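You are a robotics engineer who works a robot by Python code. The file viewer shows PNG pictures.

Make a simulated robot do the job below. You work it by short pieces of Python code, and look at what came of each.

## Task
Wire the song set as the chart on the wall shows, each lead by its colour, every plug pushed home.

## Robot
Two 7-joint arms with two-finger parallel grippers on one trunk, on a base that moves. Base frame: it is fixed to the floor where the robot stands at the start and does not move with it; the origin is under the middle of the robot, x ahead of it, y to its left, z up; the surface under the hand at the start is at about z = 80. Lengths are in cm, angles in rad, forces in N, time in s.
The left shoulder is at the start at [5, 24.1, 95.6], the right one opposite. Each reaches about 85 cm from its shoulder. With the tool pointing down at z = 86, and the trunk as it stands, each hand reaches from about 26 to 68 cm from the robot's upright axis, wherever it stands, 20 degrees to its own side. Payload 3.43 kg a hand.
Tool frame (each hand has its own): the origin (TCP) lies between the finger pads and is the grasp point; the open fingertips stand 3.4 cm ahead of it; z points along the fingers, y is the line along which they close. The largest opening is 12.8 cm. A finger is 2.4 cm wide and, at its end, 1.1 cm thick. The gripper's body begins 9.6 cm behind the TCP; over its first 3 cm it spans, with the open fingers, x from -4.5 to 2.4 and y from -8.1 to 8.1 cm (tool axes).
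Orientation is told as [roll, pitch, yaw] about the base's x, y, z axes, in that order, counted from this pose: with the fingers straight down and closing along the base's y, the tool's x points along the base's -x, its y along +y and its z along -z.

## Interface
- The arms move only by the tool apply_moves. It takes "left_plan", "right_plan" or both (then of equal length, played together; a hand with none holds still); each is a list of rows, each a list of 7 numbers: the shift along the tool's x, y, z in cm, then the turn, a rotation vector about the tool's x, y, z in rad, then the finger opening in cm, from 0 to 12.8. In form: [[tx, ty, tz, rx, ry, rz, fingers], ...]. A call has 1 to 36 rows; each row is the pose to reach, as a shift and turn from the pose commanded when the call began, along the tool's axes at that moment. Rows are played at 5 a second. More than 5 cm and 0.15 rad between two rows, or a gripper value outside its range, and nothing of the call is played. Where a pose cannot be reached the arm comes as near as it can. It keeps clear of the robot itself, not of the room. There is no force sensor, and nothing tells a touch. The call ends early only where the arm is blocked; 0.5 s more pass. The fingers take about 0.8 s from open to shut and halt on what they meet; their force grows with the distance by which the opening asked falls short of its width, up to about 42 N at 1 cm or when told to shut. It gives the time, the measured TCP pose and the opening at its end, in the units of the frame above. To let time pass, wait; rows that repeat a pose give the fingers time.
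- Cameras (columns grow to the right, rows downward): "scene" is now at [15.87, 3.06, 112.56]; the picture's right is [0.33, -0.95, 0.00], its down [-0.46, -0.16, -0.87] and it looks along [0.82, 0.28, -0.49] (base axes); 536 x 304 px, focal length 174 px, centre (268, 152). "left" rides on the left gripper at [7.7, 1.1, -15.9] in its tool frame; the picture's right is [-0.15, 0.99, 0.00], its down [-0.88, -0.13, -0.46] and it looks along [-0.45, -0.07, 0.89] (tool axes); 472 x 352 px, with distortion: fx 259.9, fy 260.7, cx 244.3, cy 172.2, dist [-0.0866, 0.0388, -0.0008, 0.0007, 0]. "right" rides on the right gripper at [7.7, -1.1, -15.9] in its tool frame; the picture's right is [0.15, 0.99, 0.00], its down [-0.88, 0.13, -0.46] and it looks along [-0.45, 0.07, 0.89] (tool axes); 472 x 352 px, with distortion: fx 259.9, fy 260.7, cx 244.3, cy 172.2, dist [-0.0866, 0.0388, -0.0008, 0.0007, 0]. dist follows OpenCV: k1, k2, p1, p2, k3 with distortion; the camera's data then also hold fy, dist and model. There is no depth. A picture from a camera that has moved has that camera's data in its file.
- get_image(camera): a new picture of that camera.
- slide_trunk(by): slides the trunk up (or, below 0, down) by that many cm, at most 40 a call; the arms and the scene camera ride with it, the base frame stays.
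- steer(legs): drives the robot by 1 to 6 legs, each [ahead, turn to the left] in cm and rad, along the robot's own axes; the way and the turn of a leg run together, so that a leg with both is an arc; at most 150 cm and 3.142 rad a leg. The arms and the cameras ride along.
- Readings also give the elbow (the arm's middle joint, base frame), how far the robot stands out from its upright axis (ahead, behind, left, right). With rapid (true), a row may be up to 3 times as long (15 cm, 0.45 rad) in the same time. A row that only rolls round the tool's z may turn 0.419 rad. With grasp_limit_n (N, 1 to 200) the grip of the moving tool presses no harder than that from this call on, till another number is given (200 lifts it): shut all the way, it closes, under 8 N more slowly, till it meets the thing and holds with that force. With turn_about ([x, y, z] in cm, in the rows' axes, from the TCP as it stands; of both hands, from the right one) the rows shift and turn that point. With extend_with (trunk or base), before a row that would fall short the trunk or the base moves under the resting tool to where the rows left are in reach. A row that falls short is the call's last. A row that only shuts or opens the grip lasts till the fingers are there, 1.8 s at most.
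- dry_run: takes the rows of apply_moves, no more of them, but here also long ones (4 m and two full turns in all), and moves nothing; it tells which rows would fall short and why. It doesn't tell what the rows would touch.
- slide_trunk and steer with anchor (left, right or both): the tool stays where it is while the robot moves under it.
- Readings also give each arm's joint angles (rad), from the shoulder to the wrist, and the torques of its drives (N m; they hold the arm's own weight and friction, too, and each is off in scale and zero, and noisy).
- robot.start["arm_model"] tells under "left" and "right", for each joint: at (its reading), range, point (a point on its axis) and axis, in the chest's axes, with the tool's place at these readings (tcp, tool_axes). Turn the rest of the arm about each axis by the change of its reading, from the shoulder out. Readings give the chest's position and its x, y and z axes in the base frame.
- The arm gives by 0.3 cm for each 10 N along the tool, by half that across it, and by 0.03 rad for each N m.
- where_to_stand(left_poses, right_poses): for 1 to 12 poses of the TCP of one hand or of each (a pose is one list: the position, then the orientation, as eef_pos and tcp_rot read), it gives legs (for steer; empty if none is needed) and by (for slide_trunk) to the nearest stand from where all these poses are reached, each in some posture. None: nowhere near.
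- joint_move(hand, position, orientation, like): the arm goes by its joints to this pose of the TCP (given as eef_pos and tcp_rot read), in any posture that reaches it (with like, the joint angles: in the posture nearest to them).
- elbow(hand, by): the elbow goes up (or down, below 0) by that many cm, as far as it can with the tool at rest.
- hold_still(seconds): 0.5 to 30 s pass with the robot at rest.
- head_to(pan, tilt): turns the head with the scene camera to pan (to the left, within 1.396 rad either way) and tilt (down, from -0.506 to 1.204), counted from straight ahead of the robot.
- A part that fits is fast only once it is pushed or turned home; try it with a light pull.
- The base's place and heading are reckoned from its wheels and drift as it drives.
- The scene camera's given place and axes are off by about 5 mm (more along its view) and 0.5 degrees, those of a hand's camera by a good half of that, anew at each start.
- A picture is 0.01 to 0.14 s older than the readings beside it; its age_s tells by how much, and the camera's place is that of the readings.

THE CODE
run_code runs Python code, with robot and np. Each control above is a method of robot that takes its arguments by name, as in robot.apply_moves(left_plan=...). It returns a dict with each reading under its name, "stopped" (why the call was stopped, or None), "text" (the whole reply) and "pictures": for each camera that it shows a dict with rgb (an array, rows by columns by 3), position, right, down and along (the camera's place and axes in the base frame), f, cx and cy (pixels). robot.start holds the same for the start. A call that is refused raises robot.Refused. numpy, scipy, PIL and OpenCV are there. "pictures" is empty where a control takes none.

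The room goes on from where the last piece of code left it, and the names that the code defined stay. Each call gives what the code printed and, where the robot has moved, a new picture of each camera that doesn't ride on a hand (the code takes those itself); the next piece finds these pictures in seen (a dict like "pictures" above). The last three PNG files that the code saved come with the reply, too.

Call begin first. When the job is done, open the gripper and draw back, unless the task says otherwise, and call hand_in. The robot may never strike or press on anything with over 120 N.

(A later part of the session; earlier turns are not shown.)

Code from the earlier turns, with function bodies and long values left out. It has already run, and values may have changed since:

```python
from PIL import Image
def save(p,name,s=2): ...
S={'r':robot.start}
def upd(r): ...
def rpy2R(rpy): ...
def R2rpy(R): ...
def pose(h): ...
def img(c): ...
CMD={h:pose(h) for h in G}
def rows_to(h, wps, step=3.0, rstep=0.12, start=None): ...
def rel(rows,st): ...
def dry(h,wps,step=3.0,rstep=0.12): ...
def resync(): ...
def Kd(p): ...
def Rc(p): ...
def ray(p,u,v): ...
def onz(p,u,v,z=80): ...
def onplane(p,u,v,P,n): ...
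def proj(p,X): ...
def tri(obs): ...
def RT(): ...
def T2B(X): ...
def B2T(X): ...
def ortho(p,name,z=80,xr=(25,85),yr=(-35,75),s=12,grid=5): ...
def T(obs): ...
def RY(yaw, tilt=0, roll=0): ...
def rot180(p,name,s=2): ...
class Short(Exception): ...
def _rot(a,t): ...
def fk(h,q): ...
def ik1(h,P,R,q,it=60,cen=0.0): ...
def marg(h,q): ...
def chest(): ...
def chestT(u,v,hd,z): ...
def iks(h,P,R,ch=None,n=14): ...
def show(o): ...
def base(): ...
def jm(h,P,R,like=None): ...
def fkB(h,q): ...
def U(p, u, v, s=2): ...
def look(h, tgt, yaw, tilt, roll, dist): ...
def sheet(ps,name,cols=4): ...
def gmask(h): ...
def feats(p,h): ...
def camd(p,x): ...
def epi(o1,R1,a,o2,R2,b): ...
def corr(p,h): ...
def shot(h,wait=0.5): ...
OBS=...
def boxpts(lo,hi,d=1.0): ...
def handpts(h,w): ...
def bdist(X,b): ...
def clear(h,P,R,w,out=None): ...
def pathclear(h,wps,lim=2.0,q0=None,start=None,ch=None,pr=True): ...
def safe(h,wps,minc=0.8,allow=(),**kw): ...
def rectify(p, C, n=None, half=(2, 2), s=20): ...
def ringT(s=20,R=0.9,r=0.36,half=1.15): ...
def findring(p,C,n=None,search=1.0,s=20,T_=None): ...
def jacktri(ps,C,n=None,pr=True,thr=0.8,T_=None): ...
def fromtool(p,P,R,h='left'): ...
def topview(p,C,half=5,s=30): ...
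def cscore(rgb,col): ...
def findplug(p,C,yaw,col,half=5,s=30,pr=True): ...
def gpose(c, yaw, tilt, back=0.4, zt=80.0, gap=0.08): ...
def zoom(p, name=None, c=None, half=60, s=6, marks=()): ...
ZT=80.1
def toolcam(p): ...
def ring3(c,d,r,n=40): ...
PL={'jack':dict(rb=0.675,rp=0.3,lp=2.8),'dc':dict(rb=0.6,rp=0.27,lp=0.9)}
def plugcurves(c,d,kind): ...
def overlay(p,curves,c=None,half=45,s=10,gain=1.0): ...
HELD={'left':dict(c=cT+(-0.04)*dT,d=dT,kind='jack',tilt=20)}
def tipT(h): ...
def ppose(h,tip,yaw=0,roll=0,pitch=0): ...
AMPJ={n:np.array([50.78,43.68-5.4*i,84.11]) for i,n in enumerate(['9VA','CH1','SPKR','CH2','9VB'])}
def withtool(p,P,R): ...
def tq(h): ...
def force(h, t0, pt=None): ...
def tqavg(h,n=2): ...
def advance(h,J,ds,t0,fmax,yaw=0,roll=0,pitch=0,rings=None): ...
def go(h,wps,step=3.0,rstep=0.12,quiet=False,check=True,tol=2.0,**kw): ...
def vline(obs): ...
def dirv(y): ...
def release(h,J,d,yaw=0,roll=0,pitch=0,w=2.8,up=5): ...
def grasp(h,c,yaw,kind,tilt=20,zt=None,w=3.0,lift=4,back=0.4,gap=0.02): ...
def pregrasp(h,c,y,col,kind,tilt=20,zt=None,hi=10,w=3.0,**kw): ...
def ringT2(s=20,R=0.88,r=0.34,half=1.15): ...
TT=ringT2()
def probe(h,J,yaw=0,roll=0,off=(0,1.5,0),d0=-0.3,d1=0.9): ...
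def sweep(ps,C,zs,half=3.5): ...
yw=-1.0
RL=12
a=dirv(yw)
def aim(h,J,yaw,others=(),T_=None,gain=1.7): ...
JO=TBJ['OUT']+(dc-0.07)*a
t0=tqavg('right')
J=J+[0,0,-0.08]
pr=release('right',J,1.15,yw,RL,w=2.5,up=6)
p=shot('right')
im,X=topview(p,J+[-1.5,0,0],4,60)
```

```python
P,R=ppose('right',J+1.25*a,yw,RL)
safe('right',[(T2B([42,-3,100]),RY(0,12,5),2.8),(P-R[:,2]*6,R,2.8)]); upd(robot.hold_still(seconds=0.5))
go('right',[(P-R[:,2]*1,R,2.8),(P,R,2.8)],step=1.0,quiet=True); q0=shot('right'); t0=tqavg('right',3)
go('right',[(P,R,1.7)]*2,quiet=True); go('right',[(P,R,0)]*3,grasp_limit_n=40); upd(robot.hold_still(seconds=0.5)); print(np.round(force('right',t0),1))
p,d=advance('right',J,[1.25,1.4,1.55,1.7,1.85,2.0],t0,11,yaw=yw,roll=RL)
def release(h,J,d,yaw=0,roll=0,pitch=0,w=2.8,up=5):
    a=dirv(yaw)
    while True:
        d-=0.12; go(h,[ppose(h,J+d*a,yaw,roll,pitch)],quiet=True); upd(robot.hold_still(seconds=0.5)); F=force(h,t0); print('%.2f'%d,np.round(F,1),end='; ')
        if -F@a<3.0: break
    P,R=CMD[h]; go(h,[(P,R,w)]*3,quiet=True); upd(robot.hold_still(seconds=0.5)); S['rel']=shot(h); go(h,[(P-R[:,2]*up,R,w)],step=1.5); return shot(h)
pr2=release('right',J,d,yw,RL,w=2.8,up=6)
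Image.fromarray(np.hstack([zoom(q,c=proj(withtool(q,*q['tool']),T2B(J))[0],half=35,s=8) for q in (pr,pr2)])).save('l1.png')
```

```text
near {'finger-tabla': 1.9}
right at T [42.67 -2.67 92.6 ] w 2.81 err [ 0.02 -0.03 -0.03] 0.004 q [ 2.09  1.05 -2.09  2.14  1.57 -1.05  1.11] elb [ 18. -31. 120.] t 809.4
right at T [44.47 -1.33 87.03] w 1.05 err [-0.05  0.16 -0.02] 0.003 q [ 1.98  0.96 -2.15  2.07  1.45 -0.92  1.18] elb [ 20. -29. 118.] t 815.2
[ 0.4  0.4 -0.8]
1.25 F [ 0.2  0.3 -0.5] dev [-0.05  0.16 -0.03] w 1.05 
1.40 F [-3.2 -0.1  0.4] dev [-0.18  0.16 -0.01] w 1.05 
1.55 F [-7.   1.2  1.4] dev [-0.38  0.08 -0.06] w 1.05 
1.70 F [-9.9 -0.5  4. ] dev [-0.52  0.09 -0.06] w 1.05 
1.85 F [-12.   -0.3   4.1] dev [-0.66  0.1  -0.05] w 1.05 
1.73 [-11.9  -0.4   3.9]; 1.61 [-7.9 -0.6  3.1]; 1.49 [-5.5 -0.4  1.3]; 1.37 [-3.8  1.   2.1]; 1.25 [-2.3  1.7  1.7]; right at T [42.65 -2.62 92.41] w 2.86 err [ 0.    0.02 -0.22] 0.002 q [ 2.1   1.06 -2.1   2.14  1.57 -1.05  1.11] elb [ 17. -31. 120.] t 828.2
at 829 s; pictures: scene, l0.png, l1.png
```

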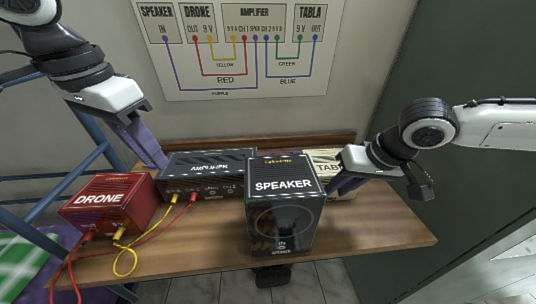

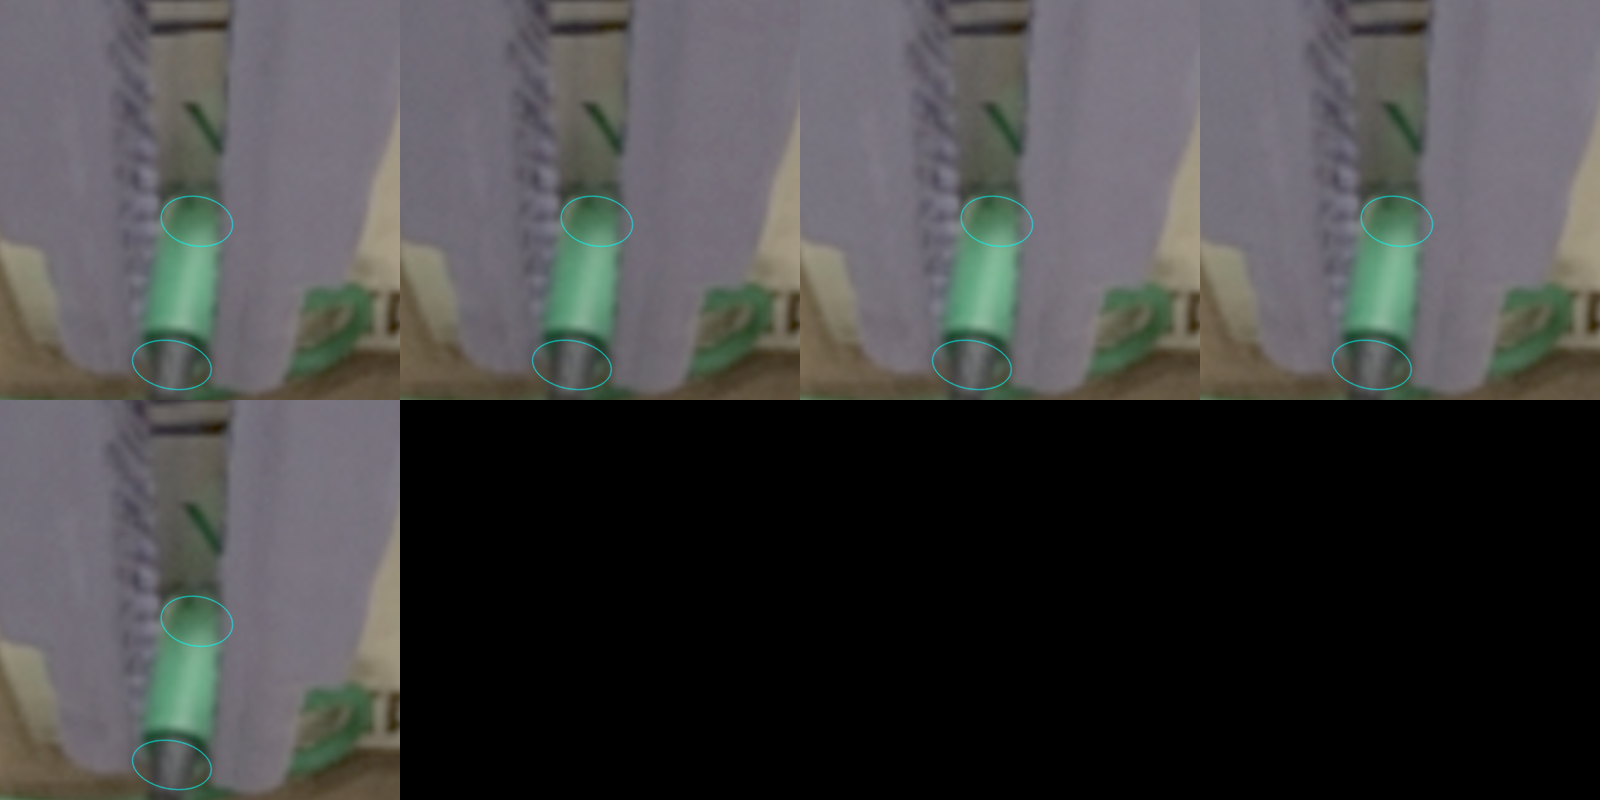

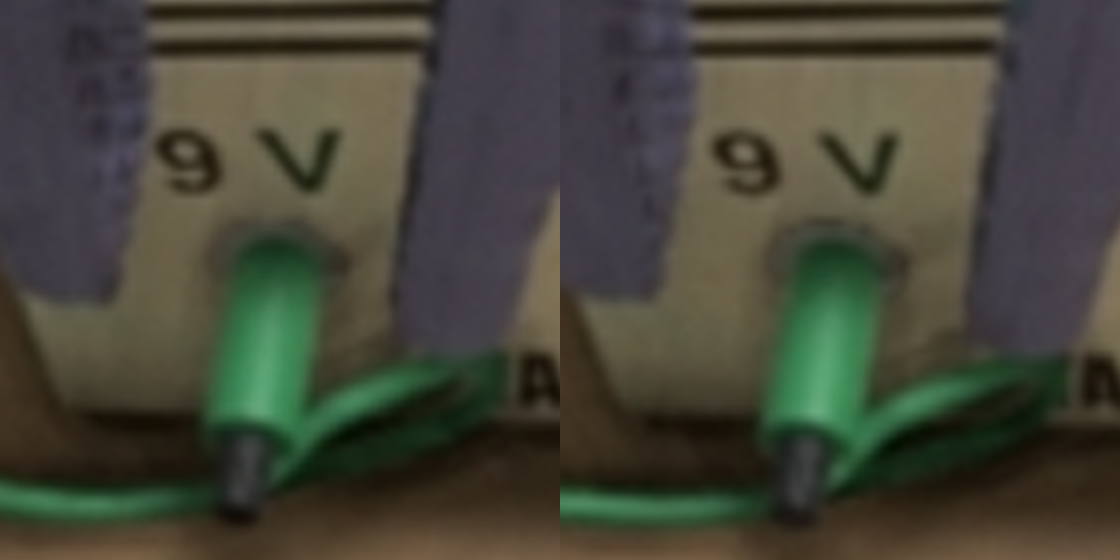

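```python
safe('right',[(T2B([42,-3,101]),RY(0,12,5),3.0),(T2B([44,2,111]),RY(0,0),3.0)])
safe('left',[(T2B([47,42,106]),RY(30,5),3.0)])
b=base(); r=upd(robot.steer(legs=[[float(10-b[0]),0]])); resync(); print(r['stopped'],base(),B2T(pose('left')[0]),B2T(r['left_elbow']),B2T(r['right_elbow']))
safe('left',[(T2B([66,54,103]),RY(70,5),3.0),(T2B([68,57,99]),RY(85,5),3.0)]); pbv=shot('left')
cb=[]
for c0 in ([69.7,59.5,80.78],[73.7,59.2,80.78]):
    c,y,im=findplug(pbv,c0,85,'blue'); cb.append((c,y))
    P,R=gpose(c,y,20,zt=ZT); print({k:round(float(v),1) for k,v in clear('left',P,R,3.0).items() if v<3})
rot180(pbv,'l1.png')
```

```text
right at T [ 43.86   2.14 111.06] w 2.98 err [-0.14  0.14  0.06] 0.003 q [ 2.3   0.55 -1.91  1.48  2.17 -1.7   0.87] elb [ 23. -19. 130.] t 830.6
left at T [ 47.16  41.93 105.92] w 3.06 err [ 0.16 -0.07 -0.08] 0.006 q [ 2.19  0.68 -1.9   1.56  1.95 -1.64  1.34] elb [ 24.  62. 126.] t 832.9
None [ 9.5 19.5 -0.1] [ 59.14003125  41.85806021 105.92      ] [ 35.65986823  61.54002517 125.82      ] [ 35.38271412 -19.38367461 129.5       ]
left at T [67.98 56.71 98.94] w 3.06 err [-0.02 -0.29 -0.06] 0.006 q [ 1.99  0.66 -2.04  1.01  1.87 -1.6   1.75] elb [ 39.  61. 121.] t 837.2
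blue centre [69.66 59.12] yaw 82.6 L 3.34 W 1.39
{('finger', 'table'): 0.1, ('cam', 'amp'): 2.9}
blue centre [73.6  58.64] yaw 83.6 L 3.37 W 1.46
{('finger', 'table'): 0.1, ('finger', 'lip'): 0.4, ('body', 'wall'): -0.9, ('wrist', 'wall'): 1.0}
at 838 s; pictures: scene, l1.png
```

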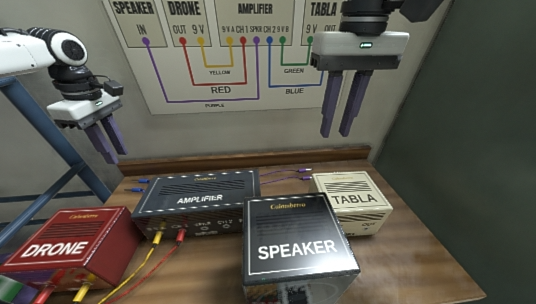

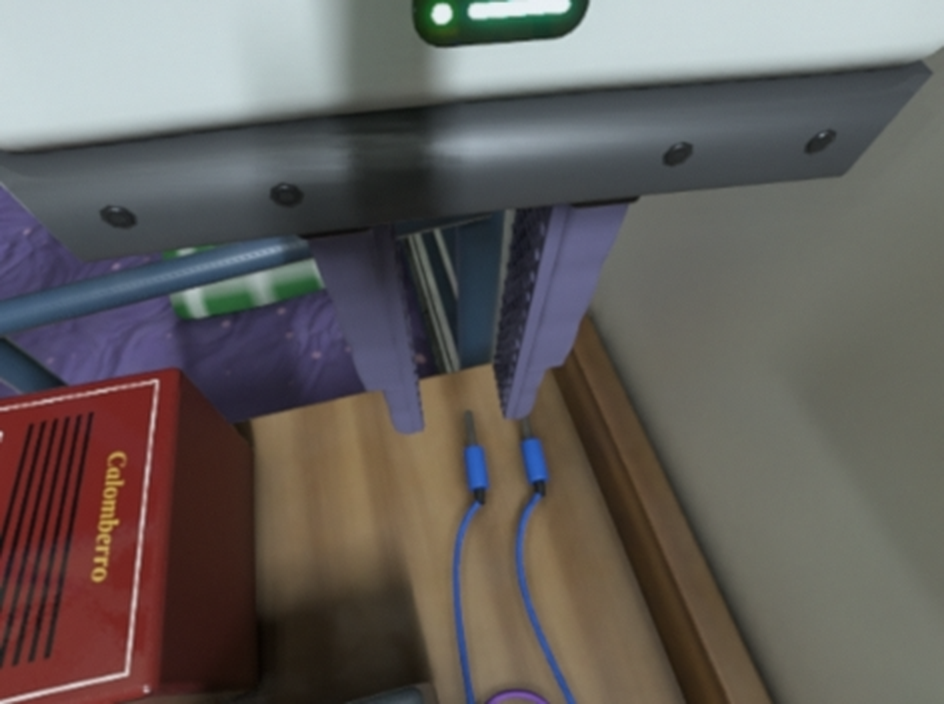

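```python
c,y=cb[0]
c2,y2=pregrasp('left',c,y,'blue','jack',hi=13)
assert np.linalg.norm(c2[:2]-c[:2])<0.8 and abs(y2-y)<5
pre7,pg7=grasp('left',c2,(y2+y)/2,'jack')
```

```text
near {'finger-table': 0.0} joint margin 0.38 q [ 1.76  0.57 -2.19  1.09  1.63 -1.32  1.94]
left at T [69.44 57.49 86.25] w 3.06 err [-0.03 -0.16  0.  ] 0.001 q [ 1.79  0.59 -2.14  1.1   1.61 -1.38  1.93] elb [ 41.  59. 117.] t 839.6
blue centre [69.73 59.37] yaw 82.7 L 3.56 W 1.37
touch [(0.25, -0.0), (0.15, 0.1), (0.05, 0.0), (-0.05, -0.1), (-0.15, 0.5), (-0.25, 2.4)] table at 79.95
left at T [69.34 57.46 87.51] w 1.22 err [-0.16 -0.09 -0.06] 0.001 q [ 1.8   0.6  -2.11  1.11  1.59 -1.41  1.93] elb [ 41.  59. 117.] t 853.8
at 854 s; pictures: scene, l2.png, l1.png, l0.png
```

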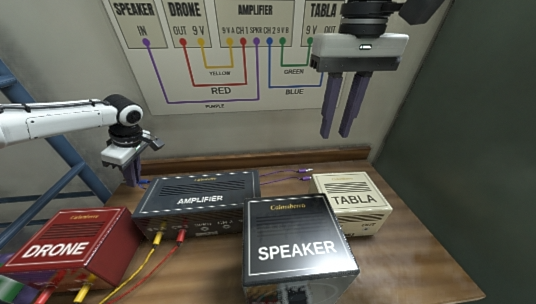

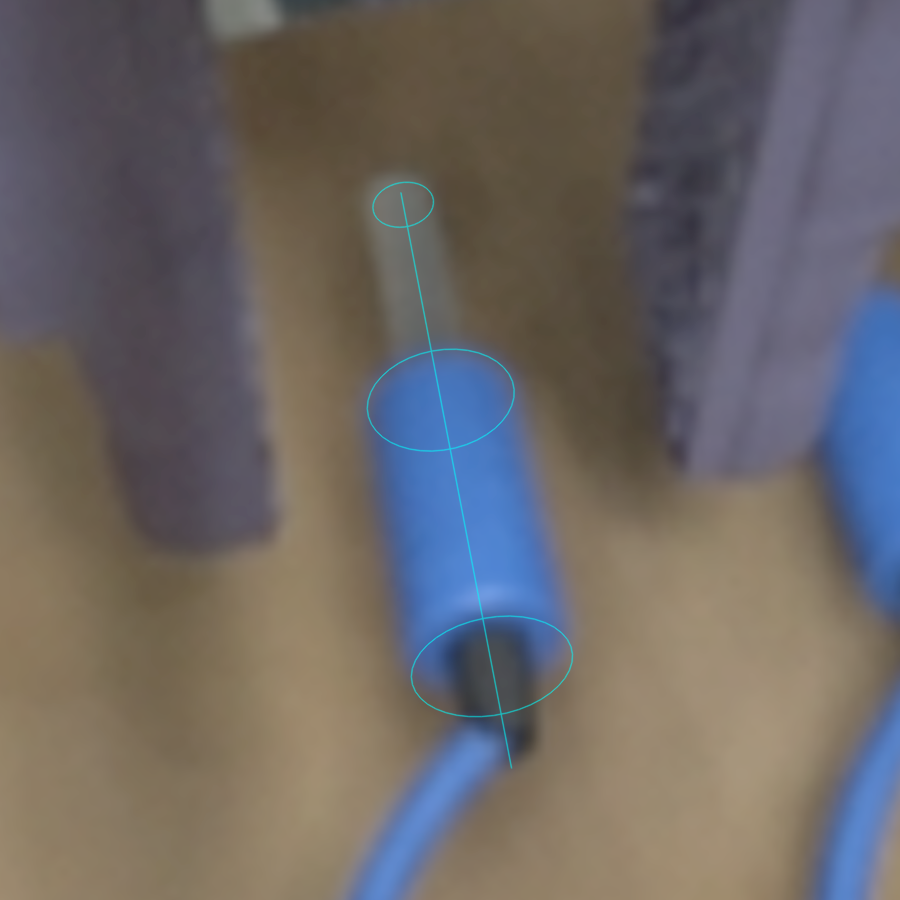

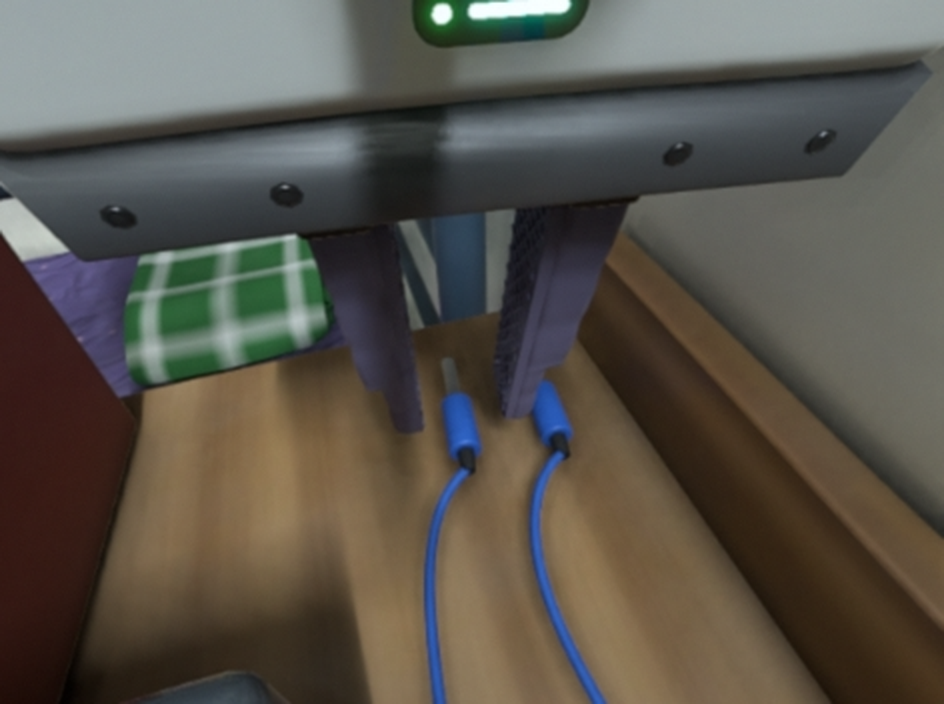

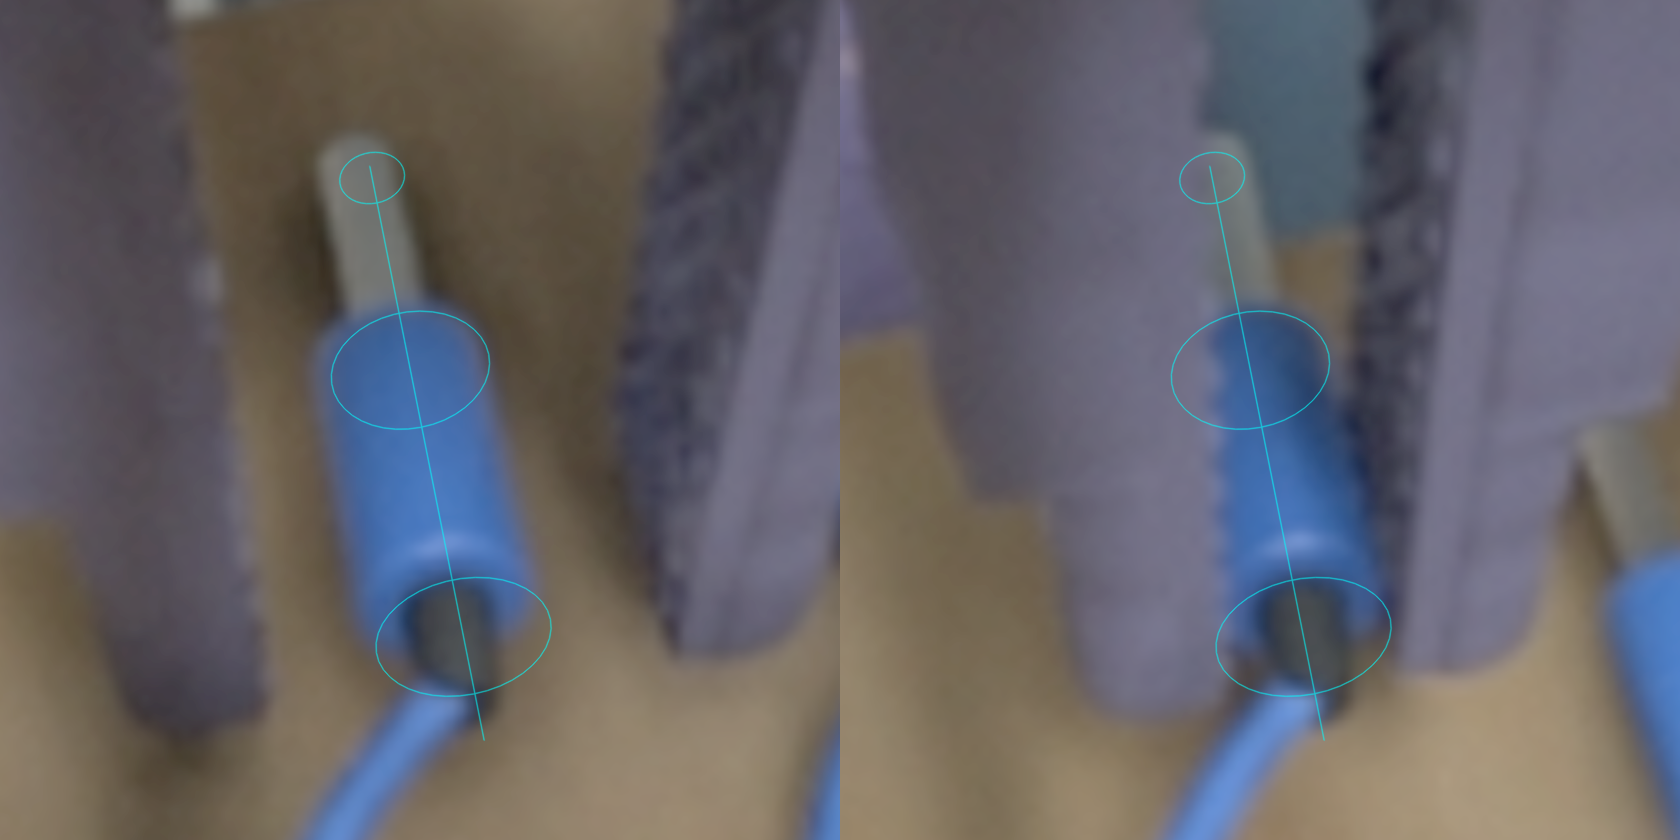

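```python
HELD['left']['c']=HELD['left']['c']+0.27*HELD['left']['d']
print(HELD['left'])
import inspect
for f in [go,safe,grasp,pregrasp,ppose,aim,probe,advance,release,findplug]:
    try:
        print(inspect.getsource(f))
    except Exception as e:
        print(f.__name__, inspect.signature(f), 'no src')
print(base(), pose('left'), pose('right'))
```

```text
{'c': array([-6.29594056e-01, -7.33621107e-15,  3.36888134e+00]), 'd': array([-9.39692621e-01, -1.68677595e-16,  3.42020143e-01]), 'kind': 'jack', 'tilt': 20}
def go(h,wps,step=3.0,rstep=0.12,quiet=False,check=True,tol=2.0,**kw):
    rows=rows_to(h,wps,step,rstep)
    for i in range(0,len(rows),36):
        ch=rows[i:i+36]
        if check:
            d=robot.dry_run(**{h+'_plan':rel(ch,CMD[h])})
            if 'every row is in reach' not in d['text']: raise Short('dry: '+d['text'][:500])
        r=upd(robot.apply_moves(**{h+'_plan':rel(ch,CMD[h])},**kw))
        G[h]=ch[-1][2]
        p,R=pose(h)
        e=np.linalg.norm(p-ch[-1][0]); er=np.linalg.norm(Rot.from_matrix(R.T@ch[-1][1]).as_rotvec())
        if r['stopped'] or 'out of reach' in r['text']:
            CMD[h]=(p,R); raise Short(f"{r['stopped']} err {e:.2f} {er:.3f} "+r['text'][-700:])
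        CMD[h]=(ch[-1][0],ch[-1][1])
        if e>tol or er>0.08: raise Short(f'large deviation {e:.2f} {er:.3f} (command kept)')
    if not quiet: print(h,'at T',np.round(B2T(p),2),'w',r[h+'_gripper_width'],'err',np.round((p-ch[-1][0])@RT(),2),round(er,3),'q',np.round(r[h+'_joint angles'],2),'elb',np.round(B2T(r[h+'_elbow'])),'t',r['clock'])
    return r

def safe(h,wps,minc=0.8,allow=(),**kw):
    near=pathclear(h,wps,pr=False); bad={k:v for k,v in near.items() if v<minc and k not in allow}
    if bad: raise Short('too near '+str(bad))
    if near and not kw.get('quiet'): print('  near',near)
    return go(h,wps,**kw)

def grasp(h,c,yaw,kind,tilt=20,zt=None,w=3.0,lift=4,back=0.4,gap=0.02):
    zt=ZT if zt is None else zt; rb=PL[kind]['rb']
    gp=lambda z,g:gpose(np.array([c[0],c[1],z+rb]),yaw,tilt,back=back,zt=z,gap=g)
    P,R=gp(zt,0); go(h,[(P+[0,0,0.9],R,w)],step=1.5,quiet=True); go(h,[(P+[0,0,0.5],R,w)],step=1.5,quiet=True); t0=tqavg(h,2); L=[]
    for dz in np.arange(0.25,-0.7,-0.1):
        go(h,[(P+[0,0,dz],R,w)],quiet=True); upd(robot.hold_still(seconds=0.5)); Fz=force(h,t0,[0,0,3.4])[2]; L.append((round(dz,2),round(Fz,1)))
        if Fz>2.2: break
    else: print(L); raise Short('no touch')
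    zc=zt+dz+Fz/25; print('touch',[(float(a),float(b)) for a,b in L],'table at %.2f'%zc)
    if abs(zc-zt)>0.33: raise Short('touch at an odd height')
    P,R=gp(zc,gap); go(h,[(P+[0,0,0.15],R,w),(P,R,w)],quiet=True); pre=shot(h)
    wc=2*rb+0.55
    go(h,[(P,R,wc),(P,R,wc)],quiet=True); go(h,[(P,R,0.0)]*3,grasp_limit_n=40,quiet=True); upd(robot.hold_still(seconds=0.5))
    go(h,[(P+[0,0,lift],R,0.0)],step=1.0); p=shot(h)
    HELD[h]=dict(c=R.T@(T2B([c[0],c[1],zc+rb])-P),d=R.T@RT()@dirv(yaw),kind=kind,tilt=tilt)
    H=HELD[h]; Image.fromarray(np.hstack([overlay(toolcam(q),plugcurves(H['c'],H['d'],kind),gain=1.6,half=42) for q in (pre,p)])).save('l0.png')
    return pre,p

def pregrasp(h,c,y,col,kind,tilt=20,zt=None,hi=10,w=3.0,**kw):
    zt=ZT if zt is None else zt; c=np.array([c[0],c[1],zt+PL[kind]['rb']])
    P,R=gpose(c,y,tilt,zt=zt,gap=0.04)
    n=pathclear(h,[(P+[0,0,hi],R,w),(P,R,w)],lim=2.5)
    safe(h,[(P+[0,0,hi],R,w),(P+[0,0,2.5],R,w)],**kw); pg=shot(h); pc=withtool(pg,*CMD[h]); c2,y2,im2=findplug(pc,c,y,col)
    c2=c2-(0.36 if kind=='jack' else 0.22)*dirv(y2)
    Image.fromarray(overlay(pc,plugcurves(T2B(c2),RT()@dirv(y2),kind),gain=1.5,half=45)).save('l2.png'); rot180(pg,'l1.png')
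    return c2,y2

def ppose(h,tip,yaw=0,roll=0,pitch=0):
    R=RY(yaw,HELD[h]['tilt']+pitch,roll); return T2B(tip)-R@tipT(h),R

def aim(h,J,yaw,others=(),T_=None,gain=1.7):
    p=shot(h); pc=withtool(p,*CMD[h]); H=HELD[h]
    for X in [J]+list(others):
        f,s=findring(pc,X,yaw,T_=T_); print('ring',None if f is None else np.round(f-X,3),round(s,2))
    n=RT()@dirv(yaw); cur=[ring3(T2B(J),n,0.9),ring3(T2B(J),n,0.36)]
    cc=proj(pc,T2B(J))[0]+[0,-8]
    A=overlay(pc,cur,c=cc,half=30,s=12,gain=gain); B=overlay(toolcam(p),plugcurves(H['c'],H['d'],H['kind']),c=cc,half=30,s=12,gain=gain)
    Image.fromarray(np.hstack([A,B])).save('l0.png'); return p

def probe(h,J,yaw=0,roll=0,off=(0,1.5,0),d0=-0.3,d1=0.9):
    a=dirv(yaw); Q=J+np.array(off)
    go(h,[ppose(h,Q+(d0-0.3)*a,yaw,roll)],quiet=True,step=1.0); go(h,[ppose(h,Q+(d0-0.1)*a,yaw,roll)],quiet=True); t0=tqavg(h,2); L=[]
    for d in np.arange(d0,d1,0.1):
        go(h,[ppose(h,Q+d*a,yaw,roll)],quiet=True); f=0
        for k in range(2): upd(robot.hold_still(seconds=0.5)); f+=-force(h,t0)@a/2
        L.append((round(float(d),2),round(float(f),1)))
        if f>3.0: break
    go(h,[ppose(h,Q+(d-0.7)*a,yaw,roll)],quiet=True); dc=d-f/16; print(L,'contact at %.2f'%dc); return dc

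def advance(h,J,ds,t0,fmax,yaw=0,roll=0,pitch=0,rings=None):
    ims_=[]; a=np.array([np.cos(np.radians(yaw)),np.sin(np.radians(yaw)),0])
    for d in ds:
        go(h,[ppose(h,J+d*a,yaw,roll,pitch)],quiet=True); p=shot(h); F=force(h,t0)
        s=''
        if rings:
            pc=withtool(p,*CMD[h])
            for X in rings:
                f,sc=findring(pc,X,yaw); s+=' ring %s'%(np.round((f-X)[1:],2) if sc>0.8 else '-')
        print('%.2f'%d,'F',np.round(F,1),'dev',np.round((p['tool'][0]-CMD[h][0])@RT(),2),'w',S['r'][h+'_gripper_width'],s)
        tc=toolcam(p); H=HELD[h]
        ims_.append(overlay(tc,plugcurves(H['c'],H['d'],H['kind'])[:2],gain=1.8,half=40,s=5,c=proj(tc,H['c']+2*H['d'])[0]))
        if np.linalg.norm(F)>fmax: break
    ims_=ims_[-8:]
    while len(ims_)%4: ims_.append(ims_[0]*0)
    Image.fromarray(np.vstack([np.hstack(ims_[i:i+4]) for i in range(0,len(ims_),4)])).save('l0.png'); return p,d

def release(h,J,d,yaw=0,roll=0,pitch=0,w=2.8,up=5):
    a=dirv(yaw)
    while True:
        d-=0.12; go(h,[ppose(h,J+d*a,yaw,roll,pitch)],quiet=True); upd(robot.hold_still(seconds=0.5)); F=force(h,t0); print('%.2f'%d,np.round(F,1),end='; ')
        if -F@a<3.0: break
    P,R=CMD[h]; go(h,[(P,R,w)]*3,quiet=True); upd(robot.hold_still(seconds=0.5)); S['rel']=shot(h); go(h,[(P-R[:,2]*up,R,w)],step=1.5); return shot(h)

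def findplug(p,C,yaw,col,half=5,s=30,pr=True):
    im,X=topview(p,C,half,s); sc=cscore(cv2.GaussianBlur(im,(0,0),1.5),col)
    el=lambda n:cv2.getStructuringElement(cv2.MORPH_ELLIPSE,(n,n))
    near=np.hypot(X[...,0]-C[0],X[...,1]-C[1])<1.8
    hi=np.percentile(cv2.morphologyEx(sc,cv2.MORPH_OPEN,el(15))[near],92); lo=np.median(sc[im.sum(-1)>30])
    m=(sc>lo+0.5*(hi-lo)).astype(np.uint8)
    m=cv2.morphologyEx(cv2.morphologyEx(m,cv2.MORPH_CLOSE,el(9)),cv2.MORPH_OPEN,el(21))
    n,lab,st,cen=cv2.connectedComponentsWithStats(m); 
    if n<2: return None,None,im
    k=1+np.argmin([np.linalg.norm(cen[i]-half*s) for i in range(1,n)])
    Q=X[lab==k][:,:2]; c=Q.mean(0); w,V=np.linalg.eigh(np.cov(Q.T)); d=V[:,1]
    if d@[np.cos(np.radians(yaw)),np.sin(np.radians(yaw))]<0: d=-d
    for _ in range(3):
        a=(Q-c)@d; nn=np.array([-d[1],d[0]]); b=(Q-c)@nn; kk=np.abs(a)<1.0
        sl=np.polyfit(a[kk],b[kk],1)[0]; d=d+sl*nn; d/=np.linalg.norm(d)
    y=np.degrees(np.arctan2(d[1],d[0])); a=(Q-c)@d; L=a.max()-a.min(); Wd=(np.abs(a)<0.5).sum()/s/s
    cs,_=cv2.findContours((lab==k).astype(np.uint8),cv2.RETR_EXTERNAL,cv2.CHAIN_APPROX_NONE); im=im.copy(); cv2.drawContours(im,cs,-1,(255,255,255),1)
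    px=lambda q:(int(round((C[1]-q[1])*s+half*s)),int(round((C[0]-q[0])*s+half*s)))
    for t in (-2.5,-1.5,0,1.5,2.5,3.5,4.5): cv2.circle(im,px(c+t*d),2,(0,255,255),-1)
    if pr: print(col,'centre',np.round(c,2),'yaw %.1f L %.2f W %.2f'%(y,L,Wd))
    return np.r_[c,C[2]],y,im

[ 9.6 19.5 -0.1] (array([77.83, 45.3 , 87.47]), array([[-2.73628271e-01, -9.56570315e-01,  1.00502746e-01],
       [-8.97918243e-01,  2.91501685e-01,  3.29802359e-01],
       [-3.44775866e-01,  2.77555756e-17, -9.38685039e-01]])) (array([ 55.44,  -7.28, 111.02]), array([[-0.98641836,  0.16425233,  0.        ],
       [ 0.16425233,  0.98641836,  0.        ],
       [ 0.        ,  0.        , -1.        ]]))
at 854 s; pictures: none, as the robot has not moved
```

```python
p=img('scene'); Image.fromarray(p['rgb']).resize((1608,912),Image.LANCZOS).save('s0.png')
q=shot('left'); rot180(q,'l1.png')
print(OBS); print(AMPJ); print(PL)
```

```text
{'speaker': [[32.7, 6.2, 80], [45.9, 21.4, 102.3]], 'tabla': [[46.8, -13.0, 80], [59.7, 3.2, 92.2]], 'amp': [[50.7, 17.8, 80], [63.3, 48.3, 91.6]], 'drone': [[40.7, 50.2, 80], [53.8, 65.5, 92.0]], 'table': [[31, -30, 77], [80, 67.5, 80.1]], 'lip': [[77.3, -30, 80], [81, 67.5, 84.5]], 'wall': [[80, -200, 0], [100, 200, 250]], 'cupb': [[29.5, -130, 0], [81, -34, 200]], 'ladder': [[38.5, 71, 0], [81, 75.5, 200]], 'bunk': [[-130, 73, 128], [81, 180, 160]]}
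{'9VA': array([50.78, 43.68, 84.11]), 'CH1': array([50.78, 38.28, 84.11]), 'SPKR': array([50.78, 32.88, 84.11]), 'CH2': array([50.78, 27.48, 84.11]), '9VB': array([50.78, 22.08, 84.11])}
{'jack': {'rb': 0.675, 'rp': 0.3, 'lp': 2.8}, 'dc': {'rb': 0.6, 'rp': 0.275, 'lp': 0.95}}
at 855 s; pictures: scene, s0.png, l1.png
```

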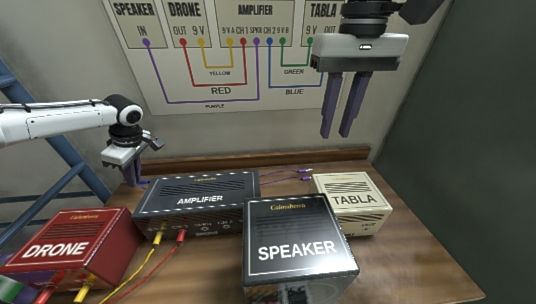

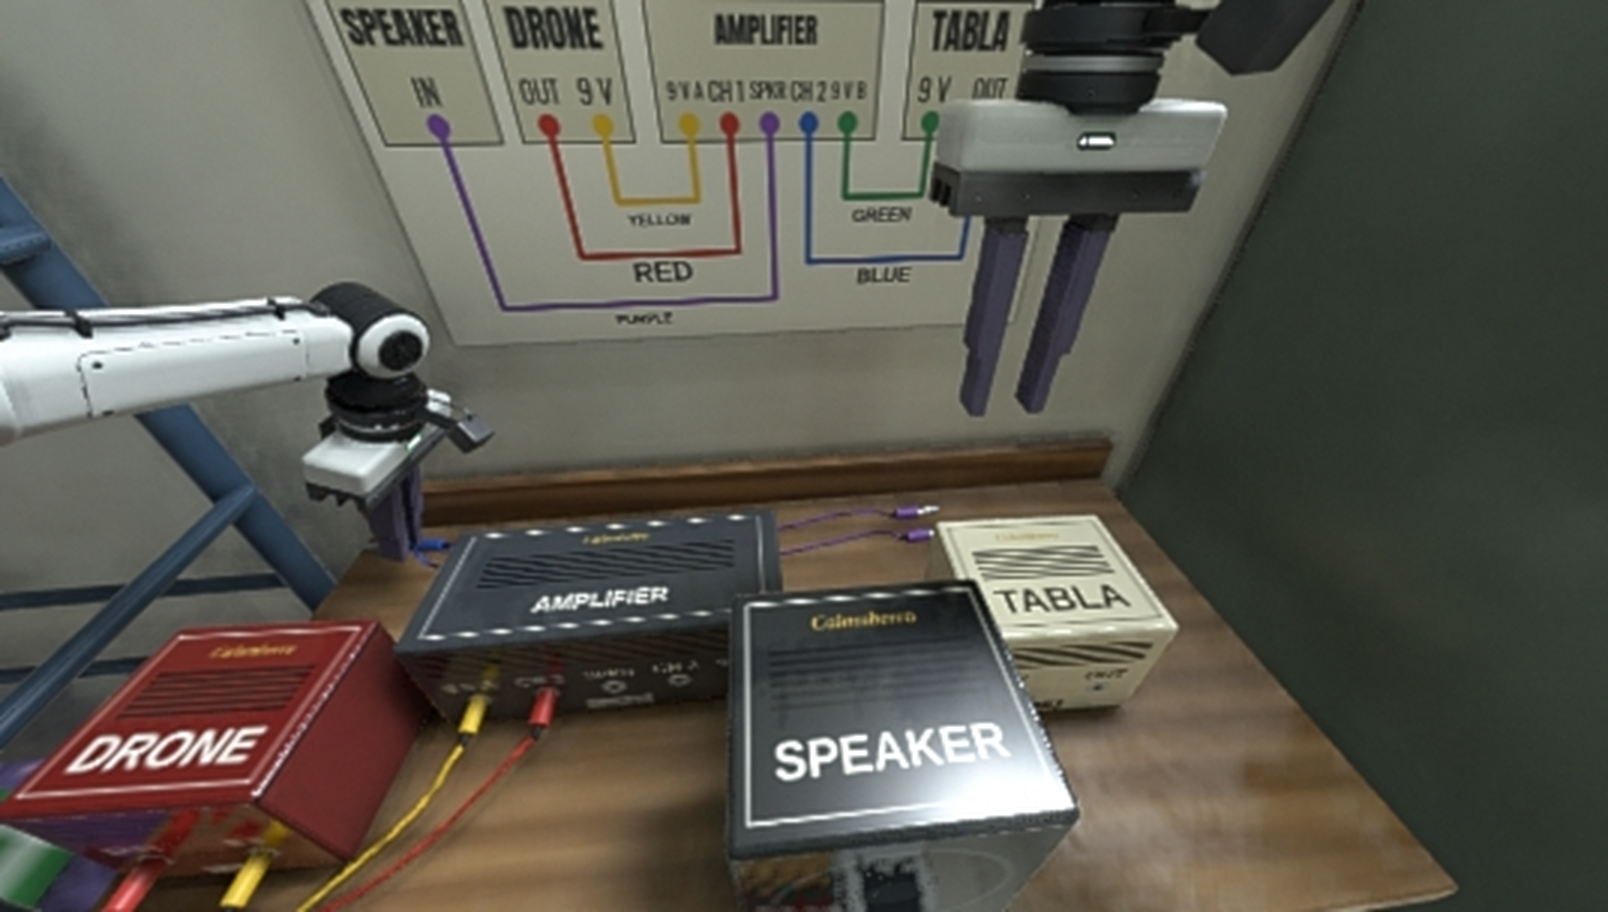

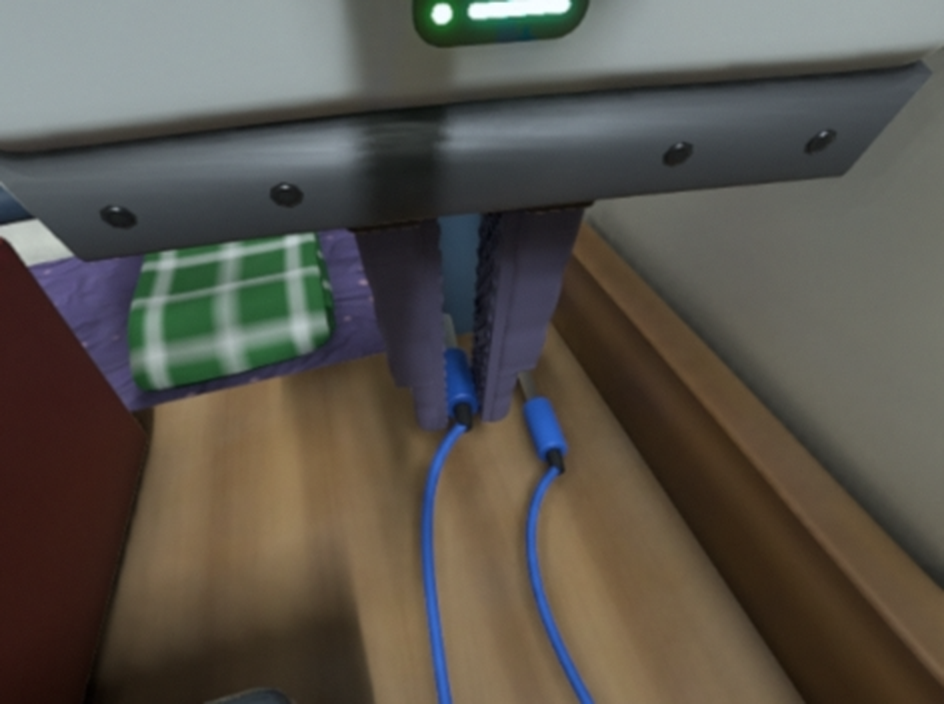

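```python
safe('right',[(T2B([66,18,110]),RY(45,0),3.0)])
q=shot('right'); rot180(q,'l1.png'); ortho(q,'l2.png',z=80.3,xr=(58,80),yr=(-10,65),s=20)
```

```text
right at T [ 65.93  18.03 109.86] w 2.98 err [-0.07  0.03 -0.14] 0.003 q [ 2.02 -0.16 -1.79  0.49  2.04 -1.83 -0.13] elb [ 42.   2. 125.] t 856.6
at 857 s; pictures: scene, l1.png, l2.png
```

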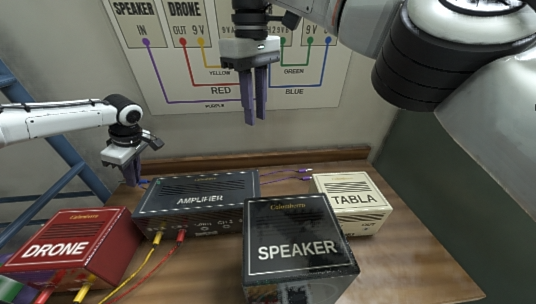

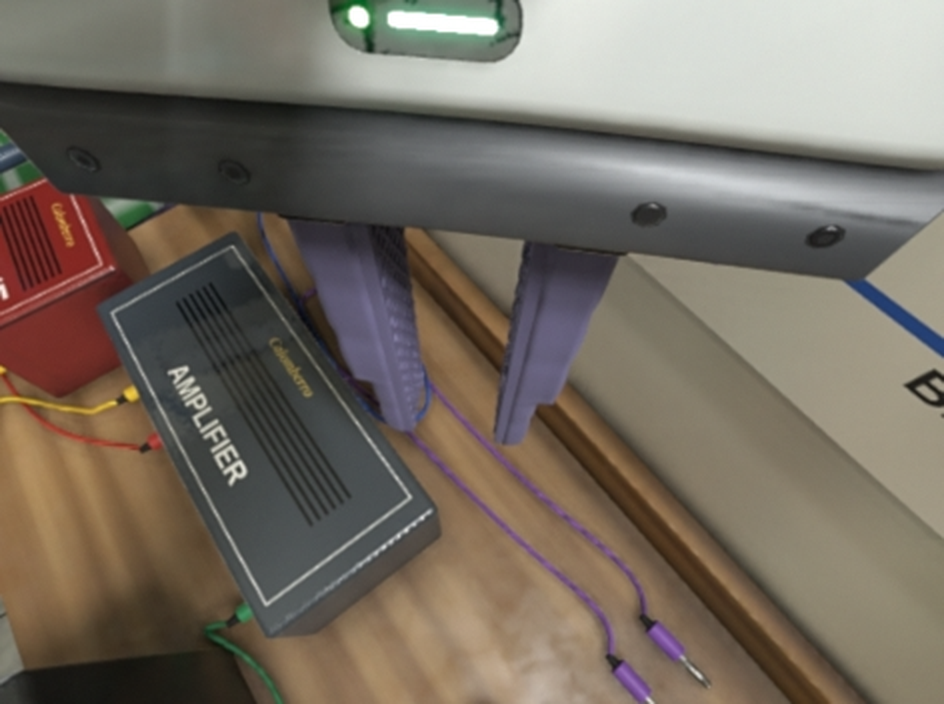

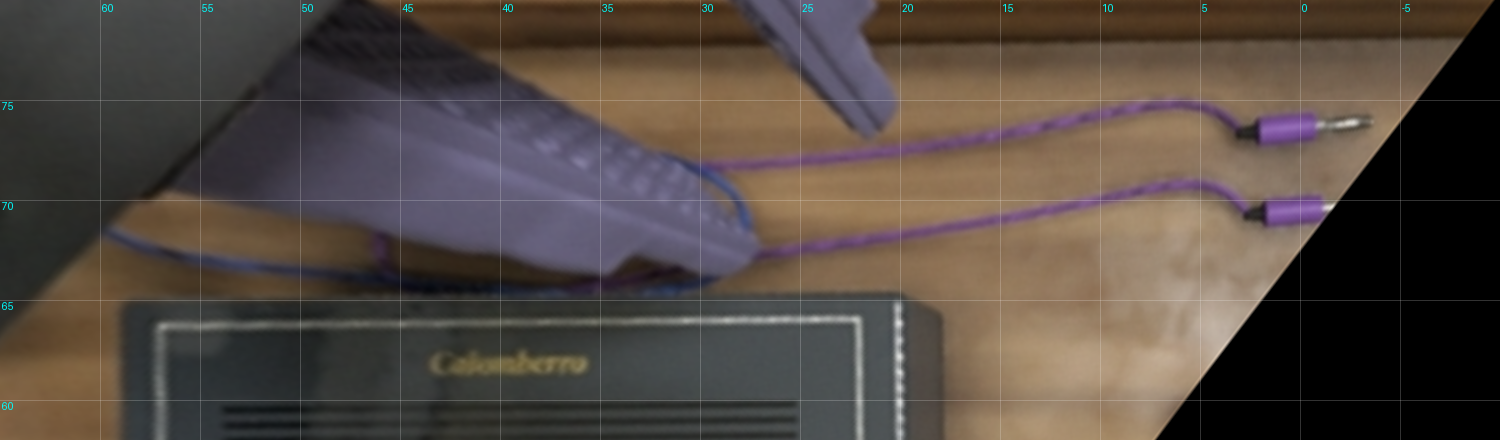

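```python
try:
    safe('right',[(T2B([68,27,101]),RY(75,0),7.0)])
except Short as e: print(e)
q=shot('right'); rot180(q,'l1.png'); ortho(q,'l2.png',z=80.3,xr=(60,78),yr=(20,60),s=36)
```

```text
dry: right hand would fall short: row 2, 3, 4, 5 (row 2: the arm would meet the robot's body; short by 1.7 cm and 0.07 rad; no clear posture reaches the last pose from here; it does with the base 10.0 cm ahead and 0.0 to the left; it does with the tool turned by [-0.209, -0.471, 0.0] rad about the base axes; with extend_with the robot looks for a place from which the rows are in reach)
at 858 s; pictures: scene, l1.png, l2.png
```

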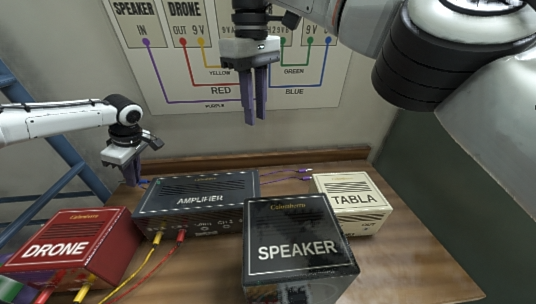

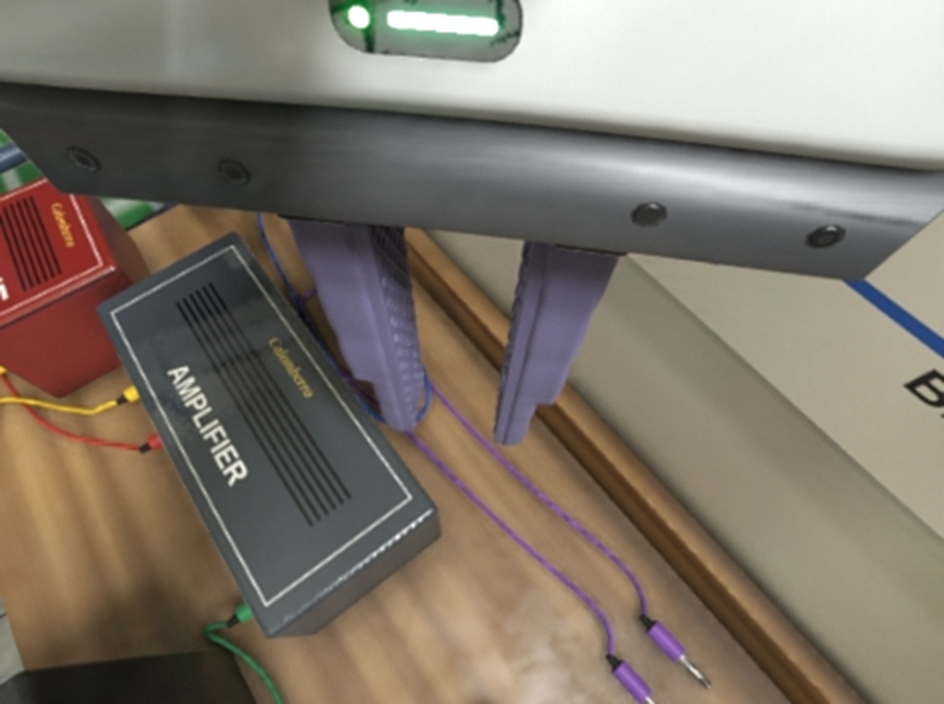

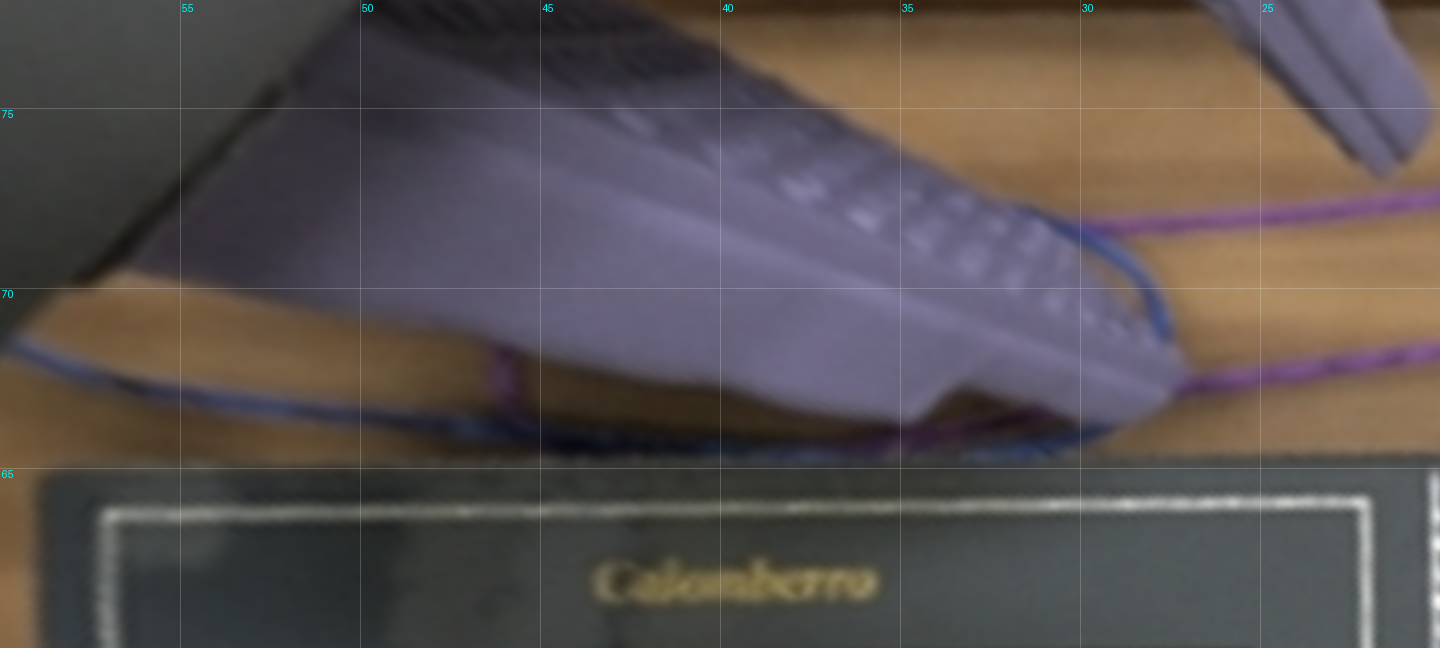

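```python
safe('right',[(T2B([55.5,0,111]),RY(0,0),3.0)])
safe('left',[(T2B([68.5,55,97]),RY(80,20),0.0),(T2B([64,42,100]),RY(50,20),0.0)],step=2.0)
q=shot('left'); rot180(q,'l1.png')
safe('left',[(T2B([56,30,101]),RY(15,20),0.0)],step=2.0)
q=shot('left'); rot180(q,'l2.png')
p=img('scene'); Image.fromarray(p['rgb']).resize((1608,912),Image.LANCZOS).save('s0.png')
```

```text
right at T [ 55.43   0.   111.09] w 2.98 err [-0.07  0.    0.09] 0.005 q [ 2.3   0.61 -1.89  1.51  2.15 -1.73  0.85] elb [ 35. -21. 129.] t 859.6
left at T [ 63.95  41.88 100.12] w 1.22 err [-0.05 -0.12  0.12] 0.007 q [ 2.08  0.56 -1.97  1.57  1.66 -1.55  1.8 ] elb [ 39.  58. 125.] t 862.8
left at T [ 55.89  29.87 100.85] w 1.22 err [-0.11 -0.13 -0.15] 0.007 q [ 2.13  0.5  -1.84  1.92  1.69 -1.44  1.63] elb [ 39.  56. 126.] t 865.3
at 866 s; pictures: scene, l1.png, l2.png, s0.png
```

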